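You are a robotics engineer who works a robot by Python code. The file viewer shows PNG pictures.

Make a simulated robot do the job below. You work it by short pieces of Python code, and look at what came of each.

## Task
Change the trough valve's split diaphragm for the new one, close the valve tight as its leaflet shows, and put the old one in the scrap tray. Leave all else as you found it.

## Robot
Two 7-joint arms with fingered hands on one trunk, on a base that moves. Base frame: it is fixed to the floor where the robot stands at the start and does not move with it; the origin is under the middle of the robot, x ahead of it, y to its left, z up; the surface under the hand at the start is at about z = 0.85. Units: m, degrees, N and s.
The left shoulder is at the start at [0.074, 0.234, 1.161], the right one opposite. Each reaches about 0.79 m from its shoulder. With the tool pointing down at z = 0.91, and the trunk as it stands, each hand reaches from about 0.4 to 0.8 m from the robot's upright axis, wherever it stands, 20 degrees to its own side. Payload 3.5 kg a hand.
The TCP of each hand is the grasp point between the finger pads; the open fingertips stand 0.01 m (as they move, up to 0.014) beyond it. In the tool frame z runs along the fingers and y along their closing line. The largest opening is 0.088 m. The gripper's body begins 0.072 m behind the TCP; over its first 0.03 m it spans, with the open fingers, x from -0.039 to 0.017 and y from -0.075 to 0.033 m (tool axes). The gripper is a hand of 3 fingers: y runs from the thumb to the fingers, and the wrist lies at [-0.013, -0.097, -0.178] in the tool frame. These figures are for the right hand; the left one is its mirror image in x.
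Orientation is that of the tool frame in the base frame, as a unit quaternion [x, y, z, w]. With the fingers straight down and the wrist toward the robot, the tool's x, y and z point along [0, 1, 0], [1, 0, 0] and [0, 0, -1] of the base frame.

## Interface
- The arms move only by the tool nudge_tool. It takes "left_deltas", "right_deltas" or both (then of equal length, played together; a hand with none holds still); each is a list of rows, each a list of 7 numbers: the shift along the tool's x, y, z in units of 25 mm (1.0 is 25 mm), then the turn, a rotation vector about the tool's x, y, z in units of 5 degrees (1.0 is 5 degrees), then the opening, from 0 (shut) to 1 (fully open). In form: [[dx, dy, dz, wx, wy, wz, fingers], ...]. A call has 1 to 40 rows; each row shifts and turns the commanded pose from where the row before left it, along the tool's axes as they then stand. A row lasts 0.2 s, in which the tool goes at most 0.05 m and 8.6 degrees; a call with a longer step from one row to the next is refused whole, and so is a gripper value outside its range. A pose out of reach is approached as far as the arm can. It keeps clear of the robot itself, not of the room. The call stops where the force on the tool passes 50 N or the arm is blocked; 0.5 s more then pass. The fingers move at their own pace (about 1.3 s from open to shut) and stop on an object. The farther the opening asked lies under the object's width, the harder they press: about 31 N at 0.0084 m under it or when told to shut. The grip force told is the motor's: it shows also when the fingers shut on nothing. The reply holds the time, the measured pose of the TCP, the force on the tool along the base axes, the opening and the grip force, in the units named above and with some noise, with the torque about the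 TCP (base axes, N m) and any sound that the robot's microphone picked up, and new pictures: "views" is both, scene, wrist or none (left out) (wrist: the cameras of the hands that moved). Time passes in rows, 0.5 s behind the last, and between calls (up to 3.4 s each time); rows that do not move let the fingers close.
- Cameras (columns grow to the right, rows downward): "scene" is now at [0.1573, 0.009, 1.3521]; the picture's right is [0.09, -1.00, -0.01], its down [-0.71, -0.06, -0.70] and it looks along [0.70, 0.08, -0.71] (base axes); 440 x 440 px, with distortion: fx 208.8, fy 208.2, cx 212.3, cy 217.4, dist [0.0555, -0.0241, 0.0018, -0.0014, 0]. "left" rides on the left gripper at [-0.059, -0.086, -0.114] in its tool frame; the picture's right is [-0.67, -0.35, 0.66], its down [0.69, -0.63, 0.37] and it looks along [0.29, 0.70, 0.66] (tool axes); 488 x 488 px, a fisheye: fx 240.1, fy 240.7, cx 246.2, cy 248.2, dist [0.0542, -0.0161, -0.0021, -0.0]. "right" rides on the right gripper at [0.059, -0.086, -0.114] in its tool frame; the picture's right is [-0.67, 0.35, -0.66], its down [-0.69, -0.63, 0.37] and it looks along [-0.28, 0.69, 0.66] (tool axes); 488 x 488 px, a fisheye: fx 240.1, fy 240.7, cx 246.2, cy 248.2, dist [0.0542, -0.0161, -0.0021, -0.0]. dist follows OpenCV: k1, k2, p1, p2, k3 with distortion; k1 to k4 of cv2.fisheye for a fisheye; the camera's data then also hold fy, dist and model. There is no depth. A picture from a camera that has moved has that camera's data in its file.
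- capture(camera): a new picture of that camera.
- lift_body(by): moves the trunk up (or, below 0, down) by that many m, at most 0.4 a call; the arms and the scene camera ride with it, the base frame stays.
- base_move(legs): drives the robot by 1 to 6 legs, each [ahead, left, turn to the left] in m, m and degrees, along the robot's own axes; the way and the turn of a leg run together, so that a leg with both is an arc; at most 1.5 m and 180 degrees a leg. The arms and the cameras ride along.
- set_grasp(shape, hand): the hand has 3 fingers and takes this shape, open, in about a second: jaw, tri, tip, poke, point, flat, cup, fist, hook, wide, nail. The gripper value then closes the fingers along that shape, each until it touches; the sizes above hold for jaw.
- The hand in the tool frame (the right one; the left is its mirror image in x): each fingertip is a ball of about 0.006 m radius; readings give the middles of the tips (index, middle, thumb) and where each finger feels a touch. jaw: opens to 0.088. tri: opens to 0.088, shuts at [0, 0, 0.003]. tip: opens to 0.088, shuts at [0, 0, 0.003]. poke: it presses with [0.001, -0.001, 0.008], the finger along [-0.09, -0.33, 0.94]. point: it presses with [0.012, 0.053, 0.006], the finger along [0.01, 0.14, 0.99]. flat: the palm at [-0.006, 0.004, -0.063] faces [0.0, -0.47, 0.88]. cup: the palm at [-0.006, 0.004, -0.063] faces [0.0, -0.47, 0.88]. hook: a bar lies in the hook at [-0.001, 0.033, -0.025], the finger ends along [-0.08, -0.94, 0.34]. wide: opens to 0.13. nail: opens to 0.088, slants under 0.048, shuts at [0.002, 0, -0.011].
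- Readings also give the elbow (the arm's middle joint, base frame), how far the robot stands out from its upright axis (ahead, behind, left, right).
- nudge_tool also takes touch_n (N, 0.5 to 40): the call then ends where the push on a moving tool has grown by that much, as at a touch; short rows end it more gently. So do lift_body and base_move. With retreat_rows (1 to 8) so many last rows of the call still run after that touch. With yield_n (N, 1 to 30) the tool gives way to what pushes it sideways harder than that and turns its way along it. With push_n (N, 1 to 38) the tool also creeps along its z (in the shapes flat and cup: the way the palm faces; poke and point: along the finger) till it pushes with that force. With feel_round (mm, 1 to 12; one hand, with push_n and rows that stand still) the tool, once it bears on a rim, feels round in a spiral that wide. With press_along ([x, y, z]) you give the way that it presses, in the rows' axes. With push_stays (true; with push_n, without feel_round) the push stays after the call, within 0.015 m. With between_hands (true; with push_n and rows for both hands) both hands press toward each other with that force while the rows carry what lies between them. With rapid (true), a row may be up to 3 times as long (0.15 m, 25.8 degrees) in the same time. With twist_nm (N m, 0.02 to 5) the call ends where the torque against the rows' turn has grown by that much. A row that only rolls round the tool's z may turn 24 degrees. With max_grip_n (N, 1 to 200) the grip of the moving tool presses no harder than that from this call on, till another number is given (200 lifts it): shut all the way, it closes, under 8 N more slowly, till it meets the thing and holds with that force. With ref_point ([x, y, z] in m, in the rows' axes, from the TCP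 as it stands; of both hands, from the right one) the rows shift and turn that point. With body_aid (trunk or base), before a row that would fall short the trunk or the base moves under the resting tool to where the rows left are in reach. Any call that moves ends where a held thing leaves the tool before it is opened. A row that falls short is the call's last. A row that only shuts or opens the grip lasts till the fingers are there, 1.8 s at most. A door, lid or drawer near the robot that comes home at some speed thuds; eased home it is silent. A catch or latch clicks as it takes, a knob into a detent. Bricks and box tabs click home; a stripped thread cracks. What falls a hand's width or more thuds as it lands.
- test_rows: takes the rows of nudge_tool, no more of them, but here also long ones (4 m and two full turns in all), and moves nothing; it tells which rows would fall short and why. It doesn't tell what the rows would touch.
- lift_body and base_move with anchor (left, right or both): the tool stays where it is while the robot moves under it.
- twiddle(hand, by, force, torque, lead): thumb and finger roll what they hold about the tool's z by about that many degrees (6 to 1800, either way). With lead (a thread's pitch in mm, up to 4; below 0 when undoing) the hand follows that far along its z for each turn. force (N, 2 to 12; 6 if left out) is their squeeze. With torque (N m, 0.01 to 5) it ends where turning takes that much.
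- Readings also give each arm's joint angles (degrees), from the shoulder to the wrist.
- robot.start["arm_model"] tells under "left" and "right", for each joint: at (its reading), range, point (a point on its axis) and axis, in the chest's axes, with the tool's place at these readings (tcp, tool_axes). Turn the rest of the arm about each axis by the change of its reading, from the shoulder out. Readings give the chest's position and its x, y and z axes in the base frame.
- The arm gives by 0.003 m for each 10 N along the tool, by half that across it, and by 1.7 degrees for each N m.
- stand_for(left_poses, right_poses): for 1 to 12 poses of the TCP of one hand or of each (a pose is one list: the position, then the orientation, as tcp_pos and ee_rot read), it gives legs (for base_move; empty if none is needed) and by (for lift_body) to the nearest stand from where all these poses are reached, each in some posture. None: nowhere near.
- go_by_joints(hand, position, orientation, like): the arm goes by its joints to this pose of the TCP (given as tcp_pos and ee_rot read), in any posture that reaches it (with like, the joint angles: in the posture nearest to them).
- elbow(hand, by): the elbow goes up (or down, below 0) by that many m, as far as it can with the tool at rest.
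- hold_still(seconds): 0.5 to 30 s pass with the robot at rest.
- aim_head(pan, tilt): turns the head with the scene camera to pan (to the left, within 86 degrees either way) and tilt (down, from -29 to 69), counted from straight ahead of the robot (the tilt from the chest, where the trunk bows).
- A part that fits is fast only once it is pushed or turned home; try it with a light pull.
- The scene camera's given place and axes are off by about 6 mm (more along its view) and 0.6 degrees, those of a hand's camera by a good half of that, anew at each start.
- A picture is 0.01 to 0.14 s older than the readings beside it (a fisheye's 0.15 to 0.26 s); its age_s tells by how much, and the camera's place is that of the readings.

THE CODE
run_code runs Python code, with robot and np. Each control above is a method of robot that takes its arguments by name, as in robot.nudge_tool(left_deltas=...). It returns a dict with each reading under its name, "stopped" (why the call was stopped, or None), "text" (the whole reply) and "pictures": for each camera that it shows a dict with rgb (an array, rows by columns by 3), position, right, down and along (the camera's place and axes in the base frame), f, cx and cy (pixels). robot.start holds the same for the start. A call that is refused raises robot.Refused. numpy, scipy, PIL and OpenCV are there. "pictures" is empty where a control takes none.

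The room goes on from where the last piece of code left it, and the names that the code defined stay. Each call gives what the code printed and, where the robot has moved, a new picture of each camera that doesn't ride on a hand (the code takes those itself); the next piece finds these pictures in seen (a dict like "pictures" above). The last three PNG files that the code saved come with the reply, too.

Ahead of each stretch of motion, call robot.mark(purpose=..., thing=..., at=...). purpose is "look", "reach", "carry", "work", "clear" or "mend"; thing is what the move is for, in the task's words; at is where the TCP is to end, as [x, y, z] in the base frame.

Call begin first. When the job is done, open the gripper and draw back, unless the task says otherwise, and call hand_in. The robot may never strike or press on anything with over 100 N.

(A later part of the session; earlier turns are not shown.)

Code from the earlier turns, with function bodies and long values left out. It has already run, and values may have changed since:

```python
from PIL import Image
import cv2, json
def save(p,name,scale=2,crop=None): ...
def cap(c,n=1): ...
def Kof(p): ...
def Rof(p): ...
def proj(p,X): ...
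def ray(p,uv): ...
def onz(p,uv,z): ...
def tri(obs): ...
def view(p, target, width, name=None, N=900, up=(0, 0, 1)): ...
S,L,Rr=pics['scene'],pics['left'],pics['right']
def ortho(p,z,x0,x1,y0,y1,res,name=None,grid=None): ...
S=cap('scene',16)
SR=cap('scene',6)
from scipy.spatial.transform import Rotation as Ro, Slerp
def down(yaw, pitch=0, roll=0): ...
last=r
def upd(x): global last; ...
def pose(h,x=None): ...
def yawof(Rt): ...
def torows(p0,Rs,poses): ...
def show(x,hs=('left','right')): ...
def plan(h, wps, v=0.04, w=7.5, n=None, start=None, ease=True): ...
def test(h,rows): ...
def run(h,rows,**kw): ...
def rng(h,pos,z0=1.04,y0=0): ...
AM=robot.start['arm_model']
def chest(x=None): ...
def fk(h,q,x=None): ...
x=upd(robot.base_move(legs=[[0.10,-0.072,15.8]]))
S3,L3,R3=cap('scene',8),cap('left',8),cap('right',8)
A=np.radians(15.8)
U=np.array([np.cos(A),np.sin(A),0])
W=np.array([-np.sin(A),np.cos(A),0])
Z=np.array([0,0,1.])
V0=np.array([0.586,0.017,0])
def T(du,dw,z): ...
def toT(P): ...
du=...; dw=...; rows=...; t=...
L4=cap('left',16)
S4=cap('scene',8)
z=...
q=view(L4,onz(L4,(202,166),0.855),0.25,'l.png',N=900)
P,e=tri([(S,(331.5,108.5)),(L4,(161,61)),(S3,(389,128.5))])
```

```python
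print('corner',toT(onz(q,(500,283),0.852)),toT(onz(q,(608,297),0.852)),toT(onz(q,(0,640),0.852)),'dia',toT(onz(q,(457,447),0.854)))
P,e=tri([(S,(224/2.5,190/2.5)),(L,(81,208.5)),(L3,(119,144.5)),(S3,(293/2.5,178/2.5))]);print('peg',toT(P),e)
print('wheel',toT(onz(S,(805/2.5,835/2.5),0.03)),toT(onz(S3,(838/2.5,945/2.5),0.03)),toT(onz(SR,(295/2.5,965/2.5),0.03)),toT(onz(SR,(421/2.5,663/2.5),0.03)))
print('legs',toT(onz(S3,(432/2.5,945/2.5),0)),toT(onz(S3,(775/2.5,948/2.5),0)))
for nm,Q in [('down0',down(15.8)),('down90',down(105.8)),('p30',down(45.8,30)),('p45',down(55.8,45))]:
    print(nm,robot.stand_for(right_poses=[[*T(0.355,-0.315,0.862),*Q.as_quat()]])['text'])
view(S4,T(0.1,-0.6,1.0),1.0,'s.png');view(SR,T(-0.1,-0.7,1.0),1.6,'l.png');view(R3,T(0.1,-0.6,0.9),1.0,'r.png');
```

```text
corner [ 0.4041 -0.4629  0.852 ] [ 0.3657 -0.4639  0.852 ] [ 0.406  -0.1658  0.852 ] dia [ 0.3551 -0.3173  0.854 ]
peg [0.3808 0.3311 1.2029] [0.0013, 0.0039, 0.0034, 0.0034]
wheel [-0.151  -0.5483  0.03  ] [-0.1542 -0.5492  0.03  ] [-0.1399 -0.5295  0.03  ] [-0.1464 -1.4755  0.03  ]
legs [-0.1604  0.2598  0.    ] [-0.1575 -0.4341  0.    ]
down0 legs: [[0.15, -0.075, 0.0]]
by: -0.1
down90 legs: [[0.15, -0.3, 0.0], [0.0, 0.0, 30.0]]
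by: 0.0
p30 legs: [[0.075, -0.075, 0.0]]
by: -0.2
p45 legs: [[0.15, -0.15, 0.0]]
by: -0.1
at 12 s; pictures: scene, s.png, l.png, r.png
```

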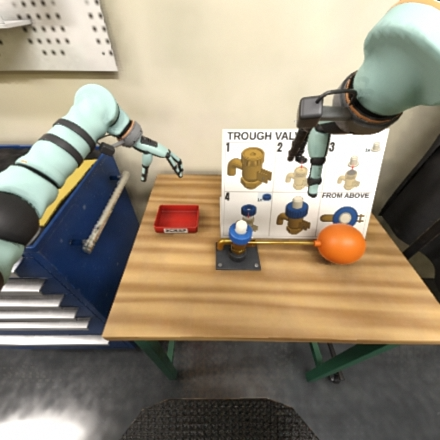

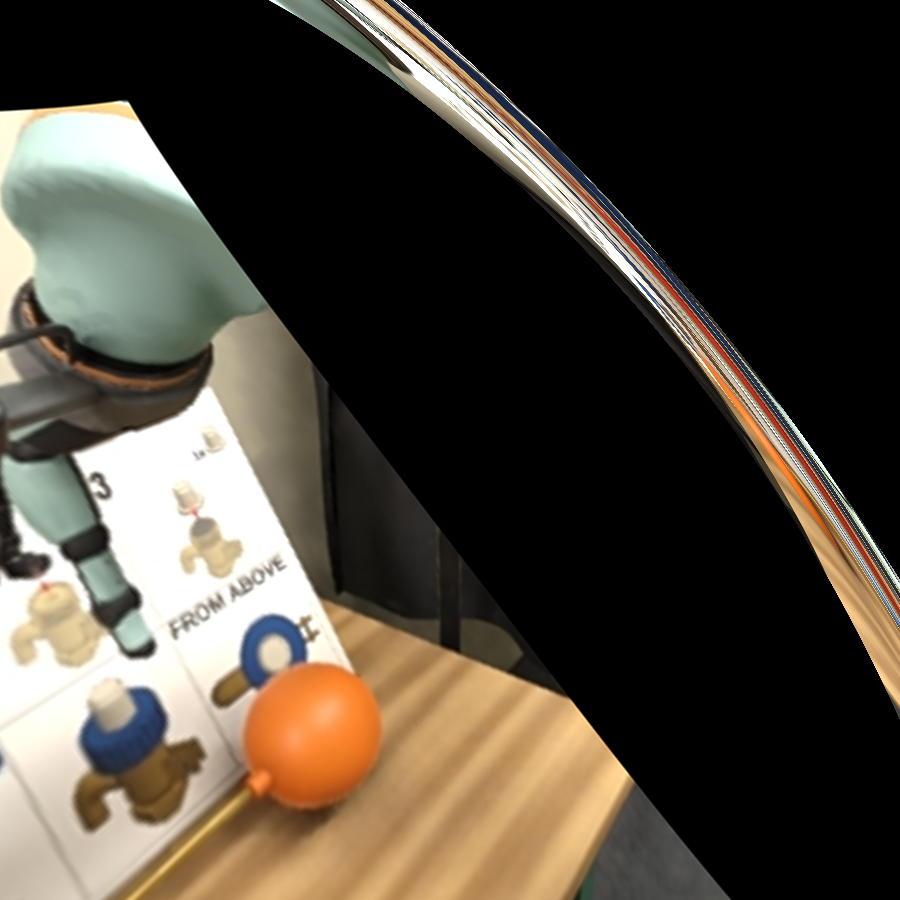

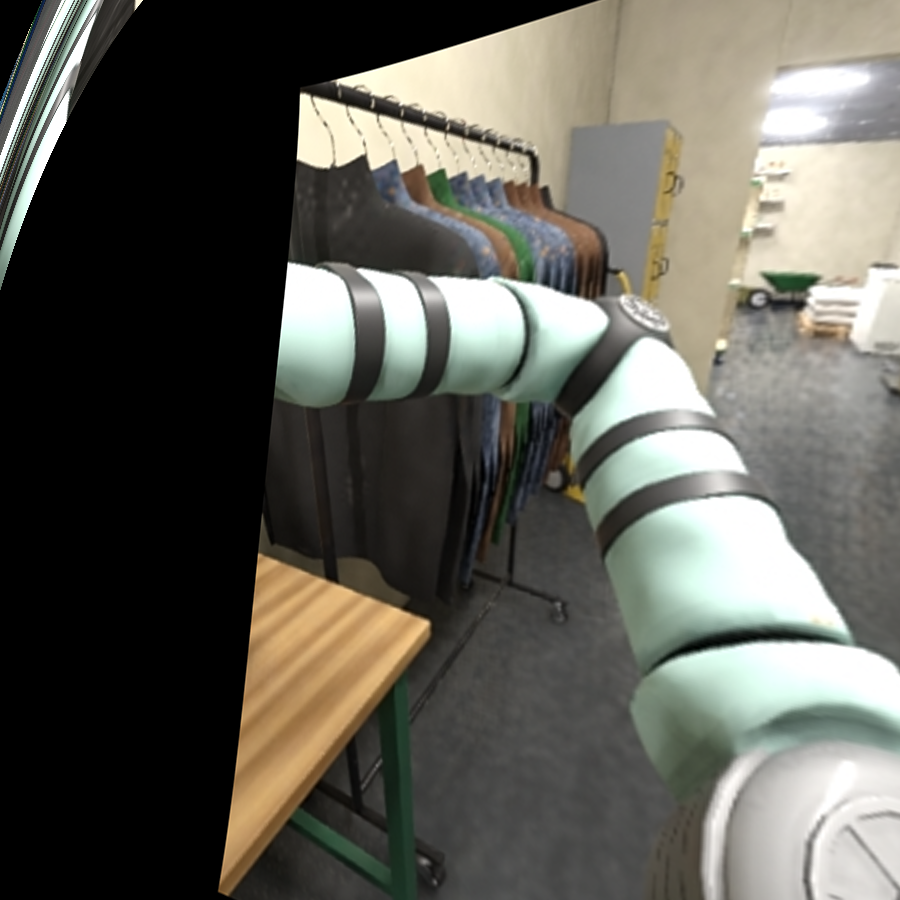

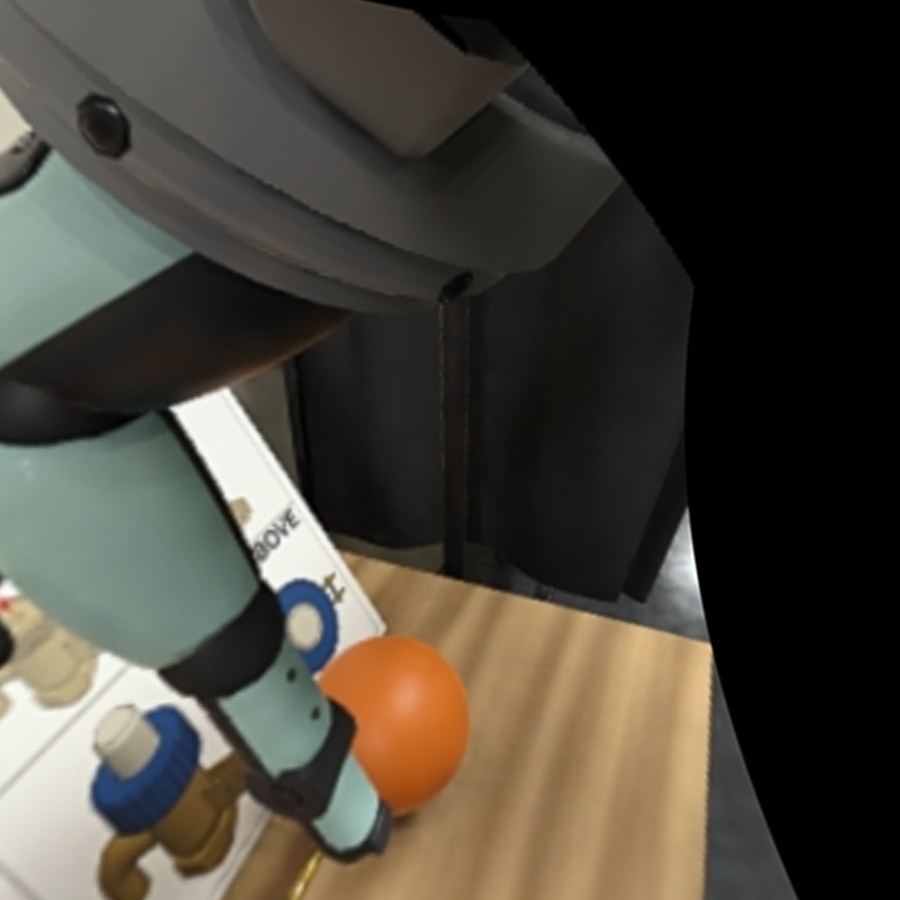

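```python
# post: vertical line from bearing intersections
qa=view(S4,T(0.1,-0.6,1.0),1.0);qb=view(SR,T(-0.1,-0.7,1.0),1.6);qc=view(R3,T(0.1,-0.6,0.9),1.0)
def vline(obs):
    A_=[];b=[]
    for p,uv in obs:
        v=ray(p,uv);n=np.array([-v[1],v[0]]);n/=np.linalg.norm(n);A_.append(n);b.append(n@p['position'][:2])
    A_=np.array(A_);s=np.linalg.lstsq(A_,b,rcond=None)[0];return np.r_[s,0],(A_@s-b).round(4)
P,e=vline([(qa,(450,630)),(qb,(325,520)),(qc,(455,550)),(qc,(455,330)),(L4,(262,67))]);print('post',toT(P),e)
P,e=vline([(qa,(450,630)),(qb,(325,520)),(qc,(455,550)),(qc,(455,330))]);print('post',toT(P),e)
print('post foot',toT(onz(qb,(358,803),0.1)))
a=ortho(L,0.25,0.0,0.6,-0.4,0.4,0.001,None,0.1);b=ortho(Rr,0.25,0.0,0.6,-0.4,0.4,0.001,None,0.1)
Image.fromarray(np.hstack([a,b])).save('l.png')
view(L4,T(0.1,-0.55,1.0),1.0,'r.png')
# reach probing
bx,by_,bh=last['robot x, y, heading'];Rb=Ro.from_euler('z',bh,degrees=True)
def sf(xr,z,pitch):
    P=np.array([bx,by_,0])+Rb.apply([xr,-0.234,z]);Q=down(bh,pitch)
    r_=robot.stand_for(right_poses=[[*P,*Q.as_quat()]]);return r_
print(sf(0.8,0.9,60))
for z in (0.7,0.8,0.9,1.0,1.16,1.35):
    print(z,[(round(xr,2),s.get('legs'),s.get('by')) for xr in (0.8,0.85,0.9,0.95,1.0) for s in [sf(xr,z,60)]])
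```

```text
post [ 0.0571 -0.5251  0.    ] [ 0.0041  0.0067 -0.009  -0.0099  0.0096]
post [ 0.0785 -0.5593  0.    ] [ 0.0038 -0.002  -0.0004 -0.0014]
post foot [ 0.0622 -0.5369  0.1   ]
{'stopped': None, 'text': 'legs: []\nby: -0.2', 'legs': [], 'by': -0.2, 'pictures': {}}
0.7 [(0.8, [], -0.2), (0.85, [[0.075, -0.075, 0.0]], -0.2), (0.9, [[0.075, -0.075, 0.0]], -0.2), (0.95, [[0.075, -0.075, 0.0]], -0.2), (1.0, [[0.0, -0.225, 0.0], [0.0, 0.0, 60.0]], -0.2)]
0.8 [(0.8, [], -0.2), (0.85, [[0.0, 0.0, 15.0]], -0.2), (0.9, [[0.075, -0.075, 0.0]], -0.2), (0.95, [[0.0, -0.075, 0.0], [0.0, 0.0, 30.0]], -0.2), (1.0, [[0.0, -0.075, 0.0], [0.0, 0.0, 30.0]], -0.2)]
0.9 [(0.8, [], -0.2), (0.85, [], -0.2), (0.9, [[0.075, -0.075, 0.0]], -0.2), (0.95, [[0.075, -0.075, 0.0], [0.0, 0.0, 30.0]], -0.1), (1.0, [[0.075, -0.225, 0.0], [0.0, 0.0, 60.0]], -0.1)]
1.0 [(0.8, [], -0.2), (0.85, [[0.075, -0.075, 0.0]], -0.1), (0.9, [[0.075, -0.075, 0.0]], -0.2), (0.95, [[0.075, 0.0, 0.0], [0.0, 0.0, 30.0]], -0.1), (1.0, [[0.15, -0.075, 0.0], [0.0, 0.0, 30.0]], 0.0)]
1.16 [(0.8, [[0.0, 0.0, 15.0]], 0.0), (0.85, [[0.15, -0.075, 0.0]], 0.0), (0.9, [[0.15, -0.075, 0.0]], -0.1), (0.95, [[0.075, -0.075, 0.0], [0.0, 0.0, 30.0]], -0.1), (1.0, [[0.15, -0.075, 0.0], [0.0, 0.0, 30.0]], 0.0)]
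1.35 [(0.8, [[0.15, -0.075, 0.0]], 0.0), (0.85, [[0.15, -0.075, 0.0]], 0.0), (0.9, [[0.15, -0.15, 0.0], [0.0, 0.0, 15.0]], 0.0), (0.95, [[0.15, -0.075, 0.0], [0.0, 0.0, 30.0]], 0.0), (1.0, [[0.15, -0.075, 0.0], [0.0, 0.0, 30.0]], 0.0)]
at 12 s; pictures: scene, l.png, r.png
```

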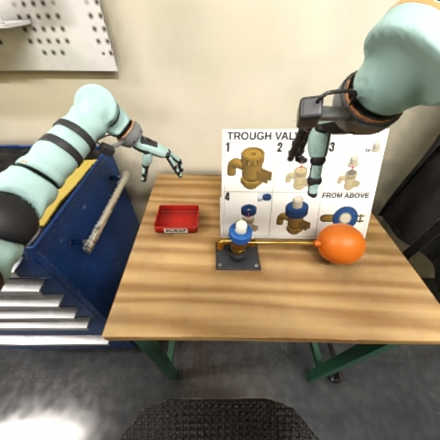

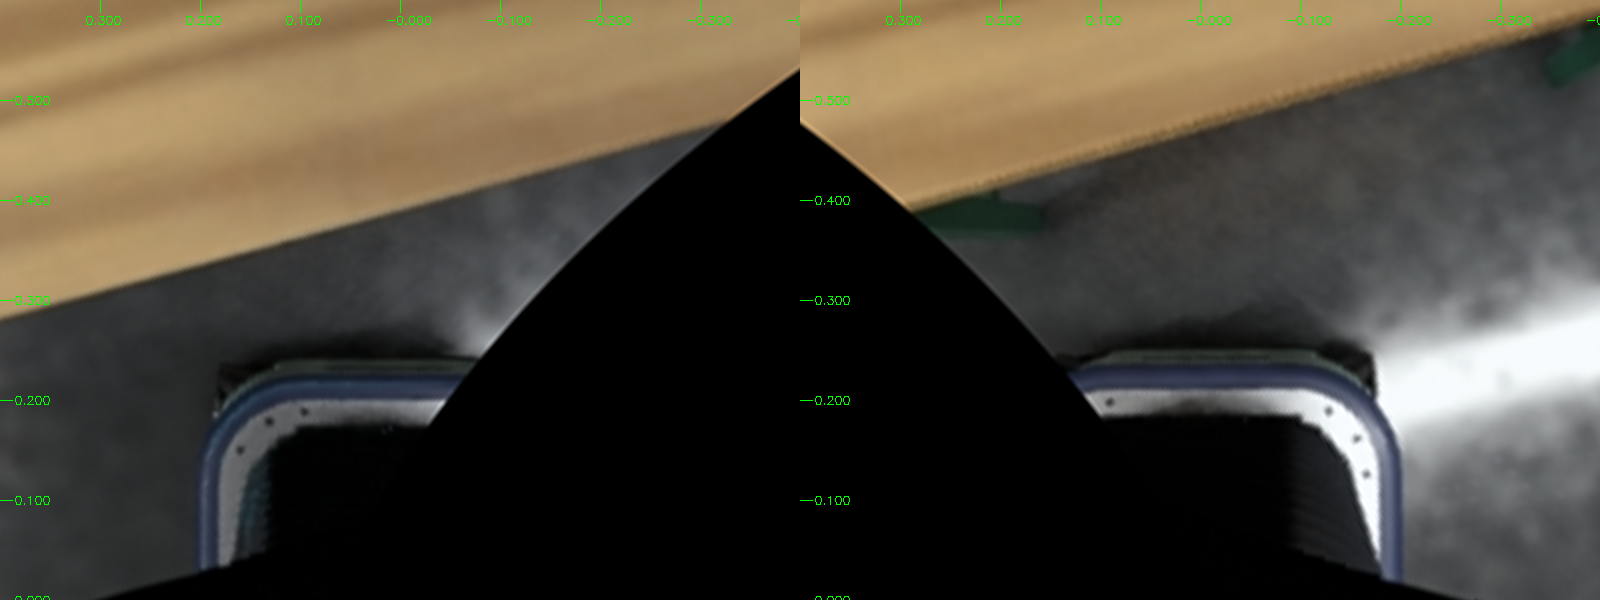

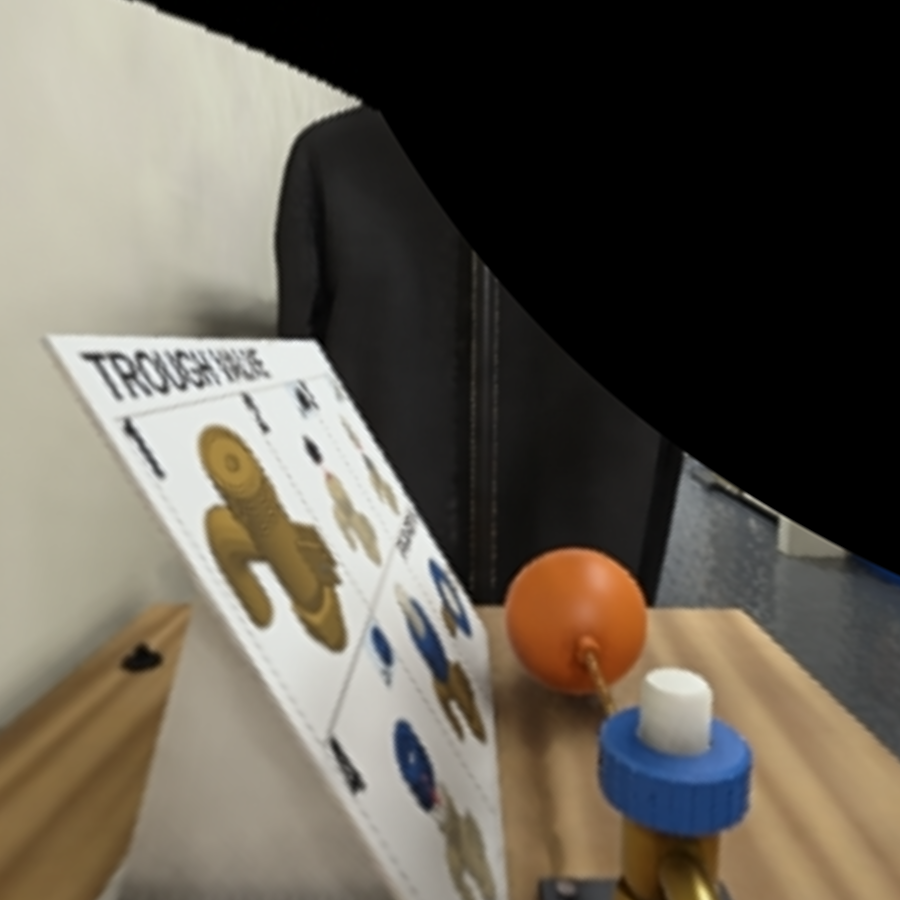

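```python
qd=view(L4,T(0.1,-0.55,1.0),1.0)
P,e=vline([(qa,(450,630)),(qb,(325,520)),(qc,(455,550)),(qc,(455,330)),(qd,(484,400))]);print('post',toT(P),e)
HS=np.array([ # right hand spheres in tool frame x,y,z,r
 [-0.013,-0.097,-0.178,0.052],[-0.013,-0.075,-0.140,0.045],[-0.012,-0.058,-0.112,0.040],[-0.010,-0.03,-0.092,0.030],[-0.006,-0.0,-0.078,0.024],[-0.003,0.022,-0.058,0.020],
 [0.059,-0.090,-0.120,0.024],[0.035,-0.08,-0.118,0.02],[0,-0.04,-0.06,0.016],[0,-0.035,-0.035,0.012],[-0.002,0.028,-0.03,0.018]])
def spheres(h,tcp,Rt,pts):
    hs=HS.copy()
    if h=='left': hs[:,0]*=-1
    C=[tcp+Rt.apply(hs[:,:3])];r_=[hs[:,3]]
    sh,el,wr=pts[1],pts[3],C[0][0]
    t=np.linspace(0,1,9)[:,None]
    C+= [sh+(el-sh)*t, el+(wr-el)*t];r_+=[np.array([.07,.06,.055,.052,.052,.052,.052,.052,.055]),np.array([.055,.05,.047,.047,.047,.047,.047,.048,.05])]
    return np.vstack(C),np.concatenate(r_)
def overlay(p,C,r_,name,scale=2.5):
    im=cv2.resize(p['rgb'],None,fx=scale,fy=scale,interpolation=cv2.INTER_CUBIC)
    for c,rr in zip(C,r_):
        a=c-p['position'];D=np.linalg.norm(a)
        if a@p['along']<0.4*D or D<rr*1.2: continue
        a/=D;e1=np.cross(a,[0,0,1.]);e1/=np.linalg.norm(e1);e2=np.cross(a,e1);th=np.linspace(0,2*np.pi,40)
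        X=c+rr/np.sqrt(1-(rr/D)**2)*(np.cos(th)[:,None]*e1+np.sin(th)[:,None]*e2)
        uv=(proj(p,X)+0.5)*scale-0.5
        if np.abs(uv).max()<3000: cv2.polylines(im,[uv.round().astype(np.int32)],True,(255,0,255),1)
    Image.fromarray(im).save(name)
Cs=[];rs=[]
for h in ('left','right'):
    tcp,Rt,pts=fk(h,last[h+'_joint angles']);print(tcp-pose(h)[0]);c,r_=spheres(h,*pose(h),pts);Cs.append(c);rs.append(r_)
overlay(S4,np.vstack(Cs),np.concatenate(rs),'s.png',3)
print(last['chest position'],last['chest axes'],last['trunk travel left (down, up)'],last['stands out'])
```

```text
post [ 0.0678 -0.5423  0.    ] [ 0.0039  0.0023 -0.0048 -0.0057  0.0049]
[-0.0022511  -0.00139248  0.00327199]
[-0.00319748 -0.00061625  0.00354769]
[0.1262, -0.0529, 1.1493] [[0.9495, 0.2789, -0.1435], [-0.2818, 0.9595, 0.0001], [0.1377, 0.0403, 0.9897]] [-0.225, 0.23] [0.693, 0.256, 0.39, 0.489]
at 12 s; pictures: s.png
```

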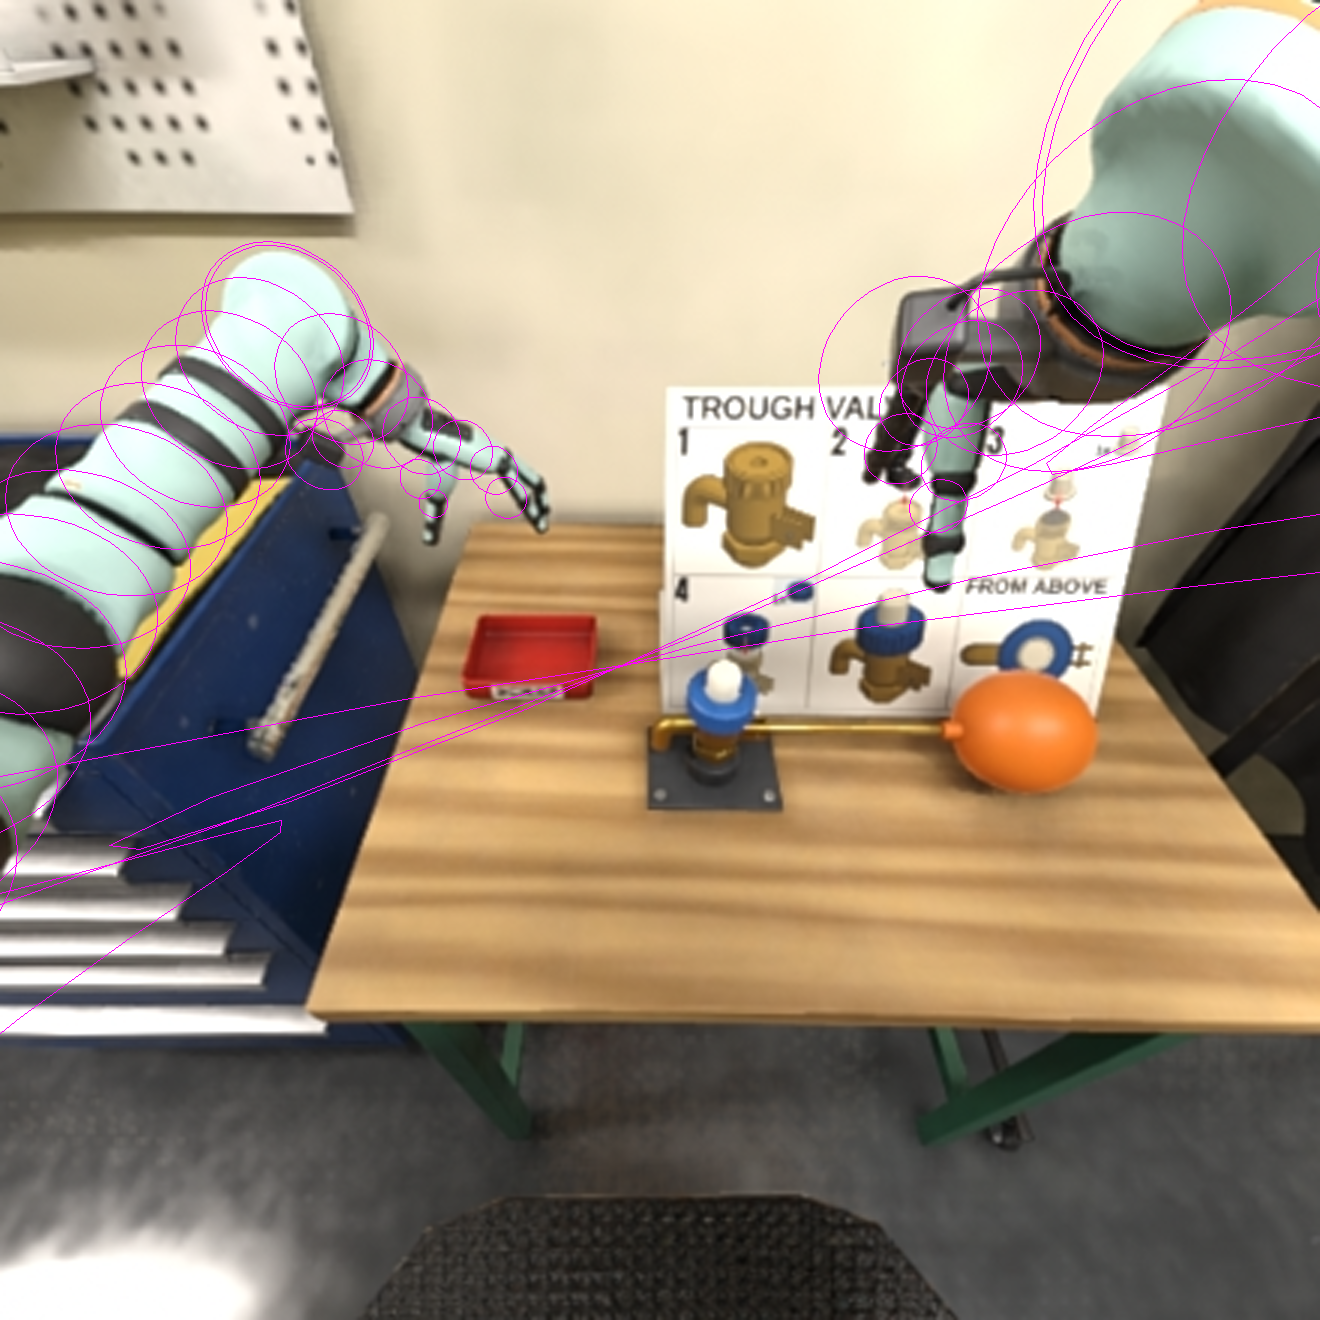

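```python
from scipy.optimize import least_squares, minimize
HS[0,3]=0.047;HS[1,3]=0.040;HS[2,3]=0.036
RU=np.array([.07,.06,.055,.052,.052,.052,.052,.052,.052]);RF=np.array([.052,.048,.044,.043,.042,.042,.042,.044,.046])
def rodr(a,th):
    K=np.array([[0,-a[2],a[1]],[a[2],0,-a[0]],[-a[1],a[0],0]]);return np.eye(3)+np.sin(th)*K+(1-np.cos(th))*K@K
MM={h:dict(ax=np.array(AM[h]['axis'])/np.linalg.norm(AM[h]['axis'],axis=1)[:,None],pt=np.array(AM[h]['point']),at=np.array(AM[h]['at']),tcp=np.array(AM[h]['tcp']),Rt=Ro.from_matrix(np.array(AM[h]['tool_axes']).T).as_matrix(),rg=np.array(AM[h]['range'])) for h in AM}
def fk2(h,q,ch):
    m=MM[h];Rc=ch[1];t=ch[0].copy();pts=[];axs=[]
    for i in range(7):
        pts.append(Rc@m['pt'][i]+t);axs.append(Rc@m['ax'][i])
        Ri=rodr(m['ax'][i],np.radians(q[i]-m['at'][i]));t=Rc@(m['pt'][i]-Ri@m['pt'][i])+t;Rc=Rc@Ri
    return Rc@m['tcp']+t,Rc@m['Rt'],np.array(pts),np.array(axs)
def chest_at(bu,bw,hd):
    Rz=Ro.from_euler('z',15.8+hd,degrees=True)
    return T(bu,bw,0)+Rz.apply([0.0167,0,1.148]),(Rz*Ro.from_euler('y',8.2,degrees=True)).as_matrix()
def chest_now(x=None):
    c,C=chest(x);return c,C.as_matrix()
def spheres2(h,tcp,Rt,pts):
    hs=HS.copy()
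    if h=='left': hs[:,0]*=-1
    c0=tcp+hs[:,:3]@Rt.T;t=np.linspace(0,1,17)[:,None];tt=np.linspace(0,1,9)
    return np.vstack([c0,pts[1]+(pts[3]-pts[1])*t,pts[3]+(c0[0]-pts[3])*t]),np.r_[hs[:,3],np.interp(t[:,0],tt,RU),np.interp(t[:,0],tt,RF)]
def boxd(P,lo,hi):
    d=np.maximum(lo-P,P-hi);return np.linalg.norm(np.maximum(d,0),axis=1)+np.minimum(d.max(1),0)
la=np.arctan2(0.216-0.068,1.116-0.852)
def clear(C,r_):
    d=C-V0;P=np.stack([d@U,d@W,C[:,2]],1)
    s=(P[:,0]-0.068)*np.sin(la)+(P[:,2]-0.852)*np.cos(la);n=(P[:,0]-0.068)*np.cos(la)-(P[:,2]-0.852)*np.sin(la)
    o={}
    o['leaf']=boxd(np.stack([s,P[:,1],n],1),np.array([0,-0.381,0]),np.array([0.303,0.043,0.005]))
    o['wedge']=np.maximum(boxd(P,np.array([0.07,-0.295,0.85]),np.array([0.255,-0.045,1.05])),-n)
    o['wall']=0.408-P[:,0]
    o['post']=np.hypot(P[:,0]-0.068,P[:,1]+0.542)-0.014
    o['coat']=boxd(P,np.array([-0.16,-1.4,0.5]),np.array([0.33,-0.58,1.55]))
    o['table']=boxd(P,np.array([-0.195,-0.455,0.8]),np.array([0.405,0.297,0.855]))
    o['ball']=np.linalg.norm(P-[0.002,-0.253,0.912],axis=1)-0.05
    return {k:v-r_ for k,v in o.items()}
def minclear(h,q,ch):
    tcp,Rt,pts,_=fk2(h,q,ch);o=clear(*spheres2(h,tcp,Rt,pts));return {k:round(float(v.min()),3) for k,v in o.items()}
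def grip_R(yaw,tilt,pitch=0):
    # closing line level at heading yaw (table frame); fingers tilted about it (tilt>0: toward the right of the y heading)
    return down(15.8+yaw,pitch,0)*Ro.from_euler('y',-tilt,degrees=True)
print(grip_R(90,30).as_matrix().round(2))
def swivel(pts):
    sh,el,wr=pts[1],pts[3],pts[5];a=(wr-sh)/np.linalg.norm(wr-sh);e=el-sh;e-=a*(e@a);dn=-Z+a*a[2];dn/=np.linalg.norm(dn);return np.degrees(np.arctan2(e@np.cross(a,dn),e@dn))
def ik(h,P,Q,ch,q0,sw=None):
    Qm=Q.as_matrix();rg=MM[h]['rg']
    def f(q):
        tcp,Rt,pts,_=fk2(h,q,ch)
        e=np.r_[(tcp-P)*100,Ro.from_matrix(Rt@Qm.T).as_rotvec()*20]
        return np.r_[e,(q-q0)*0.0005] if sw is None else np.r_[e,((swivel(pts)-sw+180)%360-180)*0.02,(q-q0)*0.0001]
    s=least_squares(f,np.clip(q0,rg[:,0]+2.1,rg[:,1]-2.1),bounds=(rg[:,0]+2,rg[:,1]-2),max_nfev=60)
    return s.x,np.abs(s.fun[:6]).max()
for h in ('left','right'): print(h,swivel(fk2(h,last[h+'_joint angles'],chest_now())[2]))
D=T(0.355,-0.317,0.864)
res=[]
qr=np.array(last['right_joint angles'])
for stand in [(-0.42,-0.25,15),(-0.42,-0.29,30),(-0.42,-0.33,45)]:
  ch=chest_at(*stand)
  for yw,tl in [(90,20),(90,35),(105,20),(105,35),(120,20),(120,35),(120,45),(135,35)]:
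    out=[]
    for sw in (-100,-70,-40,-10):
        q_,e=ik('right',D,grip_R(yw,tl),ch,np.array([70,30,-30,50,-110,90,0.]),sw)
        mc=minclear('right',q_,ch);k=min(mc,key=mc.get);out.append('%s %.3f%s'%(k,mc[k],'' if e<0.1 else '!'))
    print(stand,yw,tl,out,q_.round(0))
```

```text
[[-0.83 -0.27  0.48]
 [-0.24  0.96  0.14]
 [-0.5   0.   -0.87]]
left 55.92287090502206
right -97.03681654988723
(-0.42, -0.25, 15) 90 20 ['leaf -0.001!', 'leaf -0.001!', 'leaf -0.001!', 'leaf -0.001!'] [  77.   25.    9.   12. -151.   75.   57.]
(-0.42, -0.25, 15) 90 35 ['post -0.009', 'post -0.003', 'leaf 0.014', 'leaf 0.003'] [  62.   21.   12.   41. -154.   74.   59.]
(-0.42, -0.25, 15) 105 20 ['leaf 0.006!', 'leaf 0.005!', 'leaf 0.006!', 'leaf 0.006!'] [  77.   26.    4.   12. -146.   83.   42.]
(-0.42, -0.25, 15) 105 35 ['leaf 0.015!', 'leaf 0.015!', 'leaf 0.015!', 'leaf 0.015!'] [  76.   25.   26.   11. -158.   78.   29.]
(-0.42, -0.25, 15) 120 20 ['leaf 0.008!', 'leaf 0.008!', 'leaf 0.008!', 'leaf 0.008!'] [  78.   28.   -7.   12. -138.   90.   28.]
(-0.42, -0.25, 15) 120 35 ['table 0.019!', 'table 0.019!', 'table 0.019!', 'table 0.019!'] [  75.   27.   12.   12. -147.   86.   16.]
(-0.42, -0.25, 15) 120 45 ['table 0.015!', 'table 0.015!', 'table 0.015!', 'table 0.015!'] [  74.   26.   30.   11. -156.   85.    6.]
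(-0.42, -0.25, 15) 135 35 ['wedge 0.011!', 'wedge 0.011!', 'wedge 0.011!', 'wedge 0.011!'] [  75.   29.   -4.   12. -135.   94.    4.]
(-0.42, -0.29, 30) 90 20 ['post -0.045', 'post -0.038', 'post -0.010', 'leaf 0.012'] [  54.   33.   20.   48. -162.   93.   65.]
(-0.42, -0.29, 30) 90 35 ['post -0.053', 'post -0.054', 'post -0.020', 'leaf 0.011'] [  44.   27.   23.   66. -162.   84.   65.]
(-0.42, -0.29, 30) 105 20 ['post -0.004', 'post -0.001', 'post 0.012', 'leaf 0.013'] [  64.   37.   19.   27. -160.   98.   42.]
(-0.42, -0.29, 30) 105 35 ['post -0.055', 'post -0.053', 'post -0.024', 'table 0.017'] [  49.   31.   24.   54. -156.   93.   43.]
(-0.42, -0.29, 30) 120 20 ['leaf 0.010!', 'leaf 0.010!', 'leaf 0.011!', 'leaf 0.011!'] [  71.   40.   10.   12. -153.  100.   24.]
(-0.42, -0.29, 30) 120 35 ['post -0.029', 'post -0.024', 'post -0.007', 'post 0.017'] [  58.   36.   22.   33. -153.  100.   20.]
(-0.42, -0.29, 30) 120 45 ['post -0.056', 'post -0.052', 'post -0.027', 'post 0.008'] [  50.   33.   25.   46. -146.   96.   18.]
(-0.42, -0.29, 30) 135 35 ['table 0.018!', 'table 0.018!', 'table 0.018!', 'table 0.018!'] [  69.   40.   19.   12. -155.  105.   -2.]
(-0.42, -0.33, 45) 90 20 ['post -0.046', 'post -0.053', 'post -0.036', 'post 0.010'] [  36.   39.   31.   66. -162.  100.   71.]
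(-0.42, -0.33, 45) 90 35 ['coat -0.067', 'coat -0.062', 'post -0.036', 'leaf 0.017'] [  29.   32.   34.   80. -162.   88.   70.]
(-0.42, -0.33, 45) 105 20 ['post -0.060', 'post -0.062', 'post -0.030', 'post 0.013'] [  41.   42.   32.   54. -162.  109.   48.]
(-0.42, -0.33, 45) 105 35 ['coat -0.058', 'coat -0.052', 'post -0.044', 'post 0.016'] [  33.   35.   39.   70. -159.   99.   46.]
(-0.42, -0.33, 45) 120 20 ['post -0.022', 'post -0.019', 'post -0.002', 'wall -0.000'] [  49.   48.   28.   37. -162.  115.   26.]
(-0.42, -0.33, 45) 120 35 ['post -0.049', 'post -0.053', 'post -0.040', 'post 0.010'] [  38.   40.   38.   57. -158.  110.   25.]
(-0.42, -0.33, 45) 120 45 ['coat -0.058', 'coat -0.052', 'post -0.050', 'post 0.004'] [  33.   36.   41.   64. -150.  102.   23.]
(-0.42, -0.33, 45) 135 35 ['post -0.032', 'post -0.030', 'post -0.014', 'wall 0.002'] [  47.   47.   35.   36. -161.  119.    1.]
at 12 s; pictures: none, as the robot has not moved
```

```python
def softmin(v,k=300): v=np.array(v);m=v.min();return m-np.log(np.exp(-k*(v-m)).sum())/k
def basegap(bu,bw,hd):
    c,s=np.cos(np.radians(hd)),np.sin(np.radians(hd));g=[]
    for pu,pw in [(-0.178,-0.414),(-0.178,-0.454),(-0.14,-0.414),(-0.1,-0.42),(-0.17,-0.53)]:
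        x=c*(pu-bu)+s*(pw-bw);y=-s*(pu-bu)+c*(pw-bw)
        g.append(boxd(np.array([[x,y,0]]),np.array([-.245,-.2,-1]),np.array([.245,.2,1]))[0])
    return min(g)
def objf(v,bu,ret=False):
    bw,hd,yw,tl=v[0]/100,v[1],v[2],v[3];ch=chest_at(bu,bw,hd);cl=[];info=[];q_=np.array([60,30,20,45,-150,95,30.]);pen=0
    for sw in (-45,-10):
        q_,e=ik('right',D,grip_R(yw,tl),ch,q_,sw);tcp,Rt,pts,_=fk2('right',q_,ch);o=clear(*spheres2('right',tcp,Rt,pts))
        o['table']=o['table']+0.015;o['wall']=o['wall']+0.005
        cl+=[x.min() for x in o.values()];pen+=e*0.02+max(0,30-q_[3])*0.001;info.append(({k:round(float(x.min()),3) for k,x in o.items()},q_.round(0),round(e,2)))
    cl.append(basegap(bu,bw,hd)-0.01)
    if ret: return info,cl[-1]+0.01
    return -softmin(cl)+pen+max(0,tl-42)*0.002
import time
for bu in (-0.42,-0.44):
  for v0 in ([-25,30,115,38],[-25,45,115,35]):
    t0=time.time();s=minimize(objf,v0,args=(bu,),method='Nelder-Mead',options=dict(maxfev=70,initial_simplex=np.array([v0]+[np.array(v0)+np.eye(4)[i]*[4,8,8,5][i] for i in range(4)])))
    print(bu,s.x.round(1),round(s.fun,4),objf(s.x,bu,True),time.time()-t0)
```

```text
-0.42 [-21.3  25.8 119.5  41.8] -0.0185 ([({'leaf': 0.034, 'wedge': 0.041, 'wall': 0.049, 'post': 0.022, 'coat': 0.069, 'table': 0.03, 'ball': 0.142}, array([  56.,   47.,   -9.,   30., -110.,   89.,   15.]), np.float64(0.0)), ({'leaf': 0.021, 'wedge': 0.041, 'wall': 0.049, 'post': 0.044, 'coat': 0.078, 'table': 0.03, 'ball': 0.114}, array([  57.,   39.,   24.,   30., -148.,  101.,    9.]), np.float64(0.0))], np.float64(0.0867189899377444)) 9.387457370758057
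-0.42 [-23.5  33.4 126.   37.8] -0.0159 ([({'leaf': 0.033, 'wedge': 0.045, 'wall': 0.034, 'post': 0.02, 'coat': 0.069, 'table': 0.031, 'ball': 0.144}, array([  51.,   53.,   -4.,   30., -116.,   99.,   11.]), np.float64(0.0)), ({'leaf': 0.017, 'wedge': 0.045, 'wall': 0.034, 'post': 0.044, 'coat': 0.079, 'table': 0.031, 'ball': 0.118}, array([  53.,   44.,   29.,   30., -156.,  111.,    3.]), np.float64(0.0))], np.float64(0.08225809123103783)) 10.319758653640747
-0.44 [-22.7  29.4 115.9  41.7] -0.0184 ([({'leaf': 0.032, 'wedge': 0.04, 'wall': 0.052, 'post': 0.024, 'coat': 0.069, 'table': 0.03, 'ball': 0.142}, array([  54.,   49.,   -7.,   30., -109.,   84.,   20.]), np.float64(0.0)), ({'leaf': 0.02, 'wedge': 0.04, 'wall': 0.052, 'post': 0.045, 'coat': 0.081, 'table': 0.03, 'ball': 0.114}, array([  55.,   41.,   26.,   30., -147.,   96.,   13.]), np.float64(0.0))], np.float64(0.09188762067196649)) 9.395061492919922
-0.44 [-23.2  33.7 120.5  41.9] -0.0183 ([({'leaf': 0.034, 'wedge': 0.041, 'wall': 0.048, 'post': 0.023, 'coat': 0.07, 'table': 0.03, 'ball': 0.141}, array([  50.,   53.,   -3.,   30., -110.,   90.,   14.]), np.float64(0.0)), ({'leaf': 0.02, 'wedge': 0.041, 'wall': 0.048, 'post': 0.045, 'coat': 0.077, 'table': 0.03, 'ball': 0.113}, array([  52.,   44.,   30.,   30., -149.,  102.,    7.]), np.float64(0.0))], np.float64(0.0966005717958986)) 11.764922142028809
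at 12 s; pictures: none, as the robot has not moved
```

```python
ST=(-0.44,-0.225,29);ch=chest_at(*ST)
rs_=np.random.RandomState(0)
def sols(h,P,Q,ch,sw,n=10):
    out=[];base=np.array([80,50,-30,70,0,0,0.])
    for q5 in (-120,0,120):
      for q6 in (-80,80):
        for q7 in (-110,0,110):
          q0=base.copy();q0[4:]=q5,q6,q7
          q_,e=ik(h,P,Q,ch,q0,sw)
          if e<0.05 and abs((swivel(fk2(h,q_,ch)[2])-sw+180)%360-180)<3 and not any(np.abs(q_-o).max()<5 for o in out): out.append(q_)
    return [o.round(0).astype(int).tolist() for o in out]
t0=time.time()
print('fetch',sols('right',D,grip_R(116,41),ch,-28))
print('over',sols('right',T(0.12,-0.27,1.18),grip_R(116,41),ch,-28))
for yw in (-60,-30,0,30,60,90,120,150):
    print(yw,sols('right',T(0,0,0.955),down(15.8+yw),ch,-85))
print(time.time()-t0)
```

```text
fetch [[56, 45, 8, 27, -128, 91, 16], [56, 45, 8, 27, 106, -91, -110]]
over [[50, 57, 20, 113, -137, 129, 78], [50, 57, 20, 113, 136, -129, -10]]
-60 []
-30 []
0 [[88, 29, -71, 102, 104, -139, 166]]
30 [[85, 38, -69, 110, 83, -110, 123]]
60 [[82, 45, -67, 112, -149, 83, -148], [82, 45, -67, 112, 78, -83, 80]]
90 [[80, 48, -66, 105, 94, -65, 31]]
120 [[82, 45, -66, 91, -96, 70, 127], [82, 45, -66, 92, 123, -70, -14]]
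150 [[86, 37, -68, 75, -88, 91, 83], [86, 37, -68, 75, 146, -91, -43]]
19.236854076385498
at 12 s; pictures: none, as the robot has not moved
```

```python
bx,by_,bh=last['robot x, y, heading'];Rb=Ro.from_euler('z',bh,degrees=True)
cur=toT([bx,by_,0]);print(cur,bh-15.8)
Pr=np.array([0.494,-0.017,1.07]);Ppre=np.array([bx,by_,0])+Rb.apply(Pr);Qpre=down(bh-9)
chn=chest_now()
q1,e=ik('right',Ppre,Qpre,chn,np.array([95,45,-68,108,88,-118,135.]),-88);print(q1.round(0),e,Ppre)
q0=np.array(last['right_joint angles'])
for t in np.linspace(0,1,11):
    q_=q0+(q1-q0)*t;tcp,Rt,pts,_=fk2('right',q_,chn);mc=minclear('right',q_,chn);print(round(t,1),toT(tcp),toT(pts[5]),min(mc.items(),key=lambda kv:kv[1]))
ql=np.array(last['left_joint angles'])
for t in np.linspace(0,1,6):
    st=np.array([cur[0],cur[1],bh-15.8])*(1-t)+np.array(ST)*t;c_=chest_at(*st)
    print(st.round(3),toT(fk2('right',q1,c_)[0]),min(minclear('right',q1,c_).items(),key=lambda kv:kv[1]),toT(fk2('left',ql,c_)[0]),min(minclear('left',ql,c_).items(),key=lambda kv:kv[1]),round(basegap(*st),3))
```

```text
[-0.4766  0.0562  0.    ] 0.6999999999999993
[  99.   38.  -63.  106.  107. -128.  137.] 1.0332516276900683e-06 [0.59058521 0.06530364 1.07      ]
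0.0 [-0.0343 -0.0776  1.1534] [-0.1309 -0.0914  1.3313] ('coat', 0.165)
0.1 [-0.0699  0.0125  1.1518] [-0.1224 -0.0788  1.3252] ('coat', 0.174)
0.2 [-0.11    0.0909  1.1898] [-0.1146 -0.0658  1.3185] ('coat', 0.185)
0.3 [-0.1229  0.1422  1.2566] [-0.1075 -0.0526  1.3112] ('coat', 0.197)
0.4 [-0.0922  0.163   1.3187] [-0.101  -0.039   1.3033] ('coat', 0.21)
0.5 [-0.0296  0.1607  1.3424] [-0.0954 -0.0252  1.295 ] ('coat', 0.223)
0.6 [0.0349 0.1454 1.3159] [-0.0905 -0.0112  1.2863] ('coat', 0.236)
0.7 [0.0741 0.1242 1.2519] [-0.0866  0.003   1.2771] ('leaf', 0.212)
0.8 [0.0777 0.0996 1.1759] [-0.0835  0.0174  1.2676] ('leaf', 0.163)
0.9 [0.0529 0.0722 1.1112] [-0.0813  0.0319  1.2578] ('leaf', 0.126)
1.0 [0.0176 0.0452 1.07  ] [-0.0801  0.0466  1.2478] ('leaf', 0.123)
[-0.477  0.056  0.7  ] [0.0192 0.0448 1.0691] ('leaf', 0.121) [0.1676 0.2095 1.0063] ('leaf', 0.122) 0.278
[-0.469 -0.     6.36 ] [0.0252 0.0375 1.0691] ('leaf', 0.116) [0.1567 0.216  1.0063] ('leaf', 0.13) 0.244
[-0.462 -0.056 12.02 ] [0.0265 0.0299 1.0691] ('leaf', 0.115) [0.1396 0.2204 1.0063] ('leaf', 0.136) 0.209
[-0.455 -0.113 17.68 ] [0.0229 0.0214 1.0691] ('leaf', 0.118) [0.1167 0.2222 1.0063] ('leaf', 0.142) 0.171
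[-0.447 -0.169 23.34 ] [0.0147 0.0116 1.0691] ('leaf', 0.125) [0.0883 0.2207 1.0063] ('leaf', 0.148) 0.132
[-0.44  -0.225 29.   ] [0.002  0.     1.0691] ('leaf', 0.137) [0.0546 0.2153 1.0063] ('leaf', 0.157) 0.092
at 12 s; pictures: none, as the robot has not moved
```

```python
robot.mark(purpose='reach',thing='ring nut of the trough valve',at=list(Ppre))
try:
    x=upd(robot.go_by_joints(hand='right',position=list(map(float,Ppre)),orientation=list(map(float,Qpre.as_quat())),like=list(map(float,q1))))
    show(x);print(x['text'][-400:])
    R5=cap('right',8);save(R5,'r.png')
except robot.Refused as e_: print('refused',e_)
```

```text
t 16.5 stopped None
left [0.691  0.2669 1.0036] yaw -59.7 z [-0.001 -0.002 -1.   ] F [0.0, -0.3, 0.4] M [-0.01, 0.04, 0.0] gap 0.0876 grip 0.1
   j [81.5, 35.5, -35.3, 47.8, 121.0, -101.3, -21.9] elbow [0.3675, 0.3468, 1.1183]
right [0.5894 0.0654 1.0704] yaw 7.4 z [ 0.006 -0.002 -1.   ] F [-0.3, 0.2, 0.3] M [-0.01, 0.04, -0.01] gap 0.0877 grip 0.1
   j [100.8, 39.2, -64.9, 107.1, 107.9, -126.5, 138.0] elbow [0.5458, -0.2417, 1.2107]
ht_joint angles: [100.8, 39.2, -64.9, 107.1, 107.9, -126.5, 138.0]
right_elbow: [0.5458, -0.2417, 1.2107]
trunk travel left (down, up): [-0.225, 0.23]
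robot x, y, heading: [0.1121, -0.0587, 16.5]
stands out: [0.693, 0.256, 0.392, 0.353]
chest position: [0.1264, -0.053, 1.1466]
chest axes: [[0.9493, 0.2788, -0.1455], [-0.2818, 0.9595, -0.0005], [0.1395, 0.0415, 0.9894]]
head pan, tilt: [-0.1, 38.1]
at 17 s; pictures: scene, r.png
```

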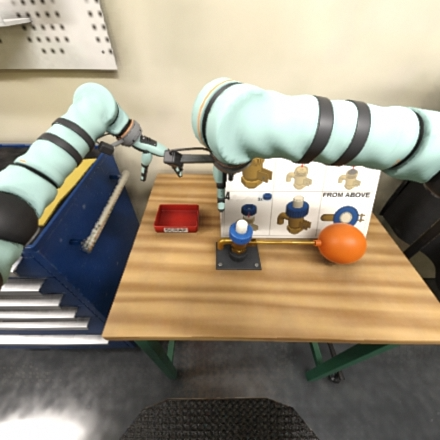

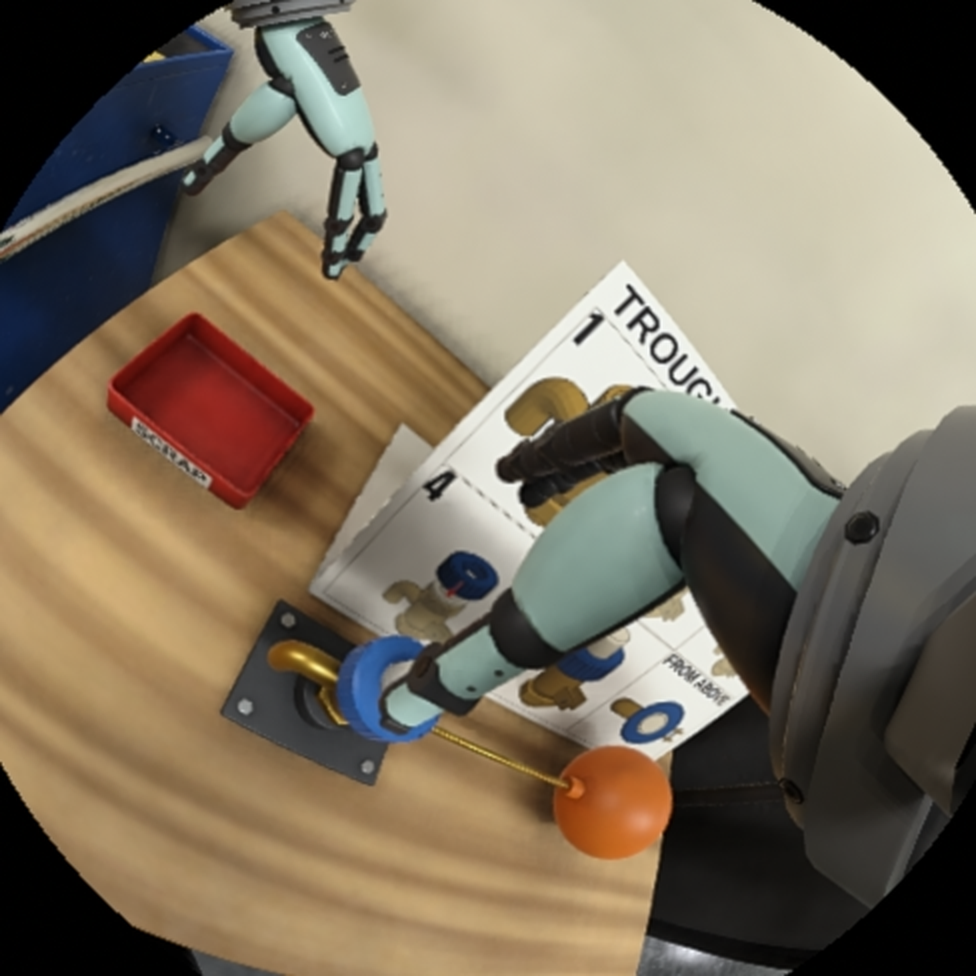

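```python
L5=cap('left',8);S5=cap('scene',8)
robot.mark(purpose='reach',thing='trough valve and new diaphragm',at=list(T(0,0,1.07)))
x=upd(robot.base_move(legs=[[-0.037,-0.282,27.6]]))
show(x);bx,by_,bh=x['robot x, y, heading'];print(toT([bx,by_,0]),bh-15.8)
R6=cap('right',8);L6=cap('left',8);S6=cap('scene',8);save(R6,'r.png');save(L6,'l.png');save(S6,'s.png',2.5)
```

```text
t 19.1 stopped None
left [0.5897 0.2306 1.0011] yaw -32.5 z [ 0.001 -0.002 -1.   ] F [-0.1, -0.5, -0.2] M [-0.02, 0.01, -0.03] gap 0.0876 grip 0.1
   j [81.5, 35.4, -35.3, 47.7, 121.0, -101.3, -21.9] elbow [0.2671, 0.1548, 1.1193]
right [0.5927 0.0061 1.0709] yaw 34.7 z [ 0.004 -0.    -1.   ] F [0.5, 0.4, 0.1] M [0.0, 0.0, -0.01] gap 0.0877 grip 0.1
   j [100.7, 39.1, -64.9, 107.1, 107.9, -126.5, 137.9] elbow [0.6926, -0.2871, 1.2106]
[-0.4422 -0.2292  0.    ] 27.999999999999996
at 19 s; pictures: scene, r.png, l.png, s.png
```

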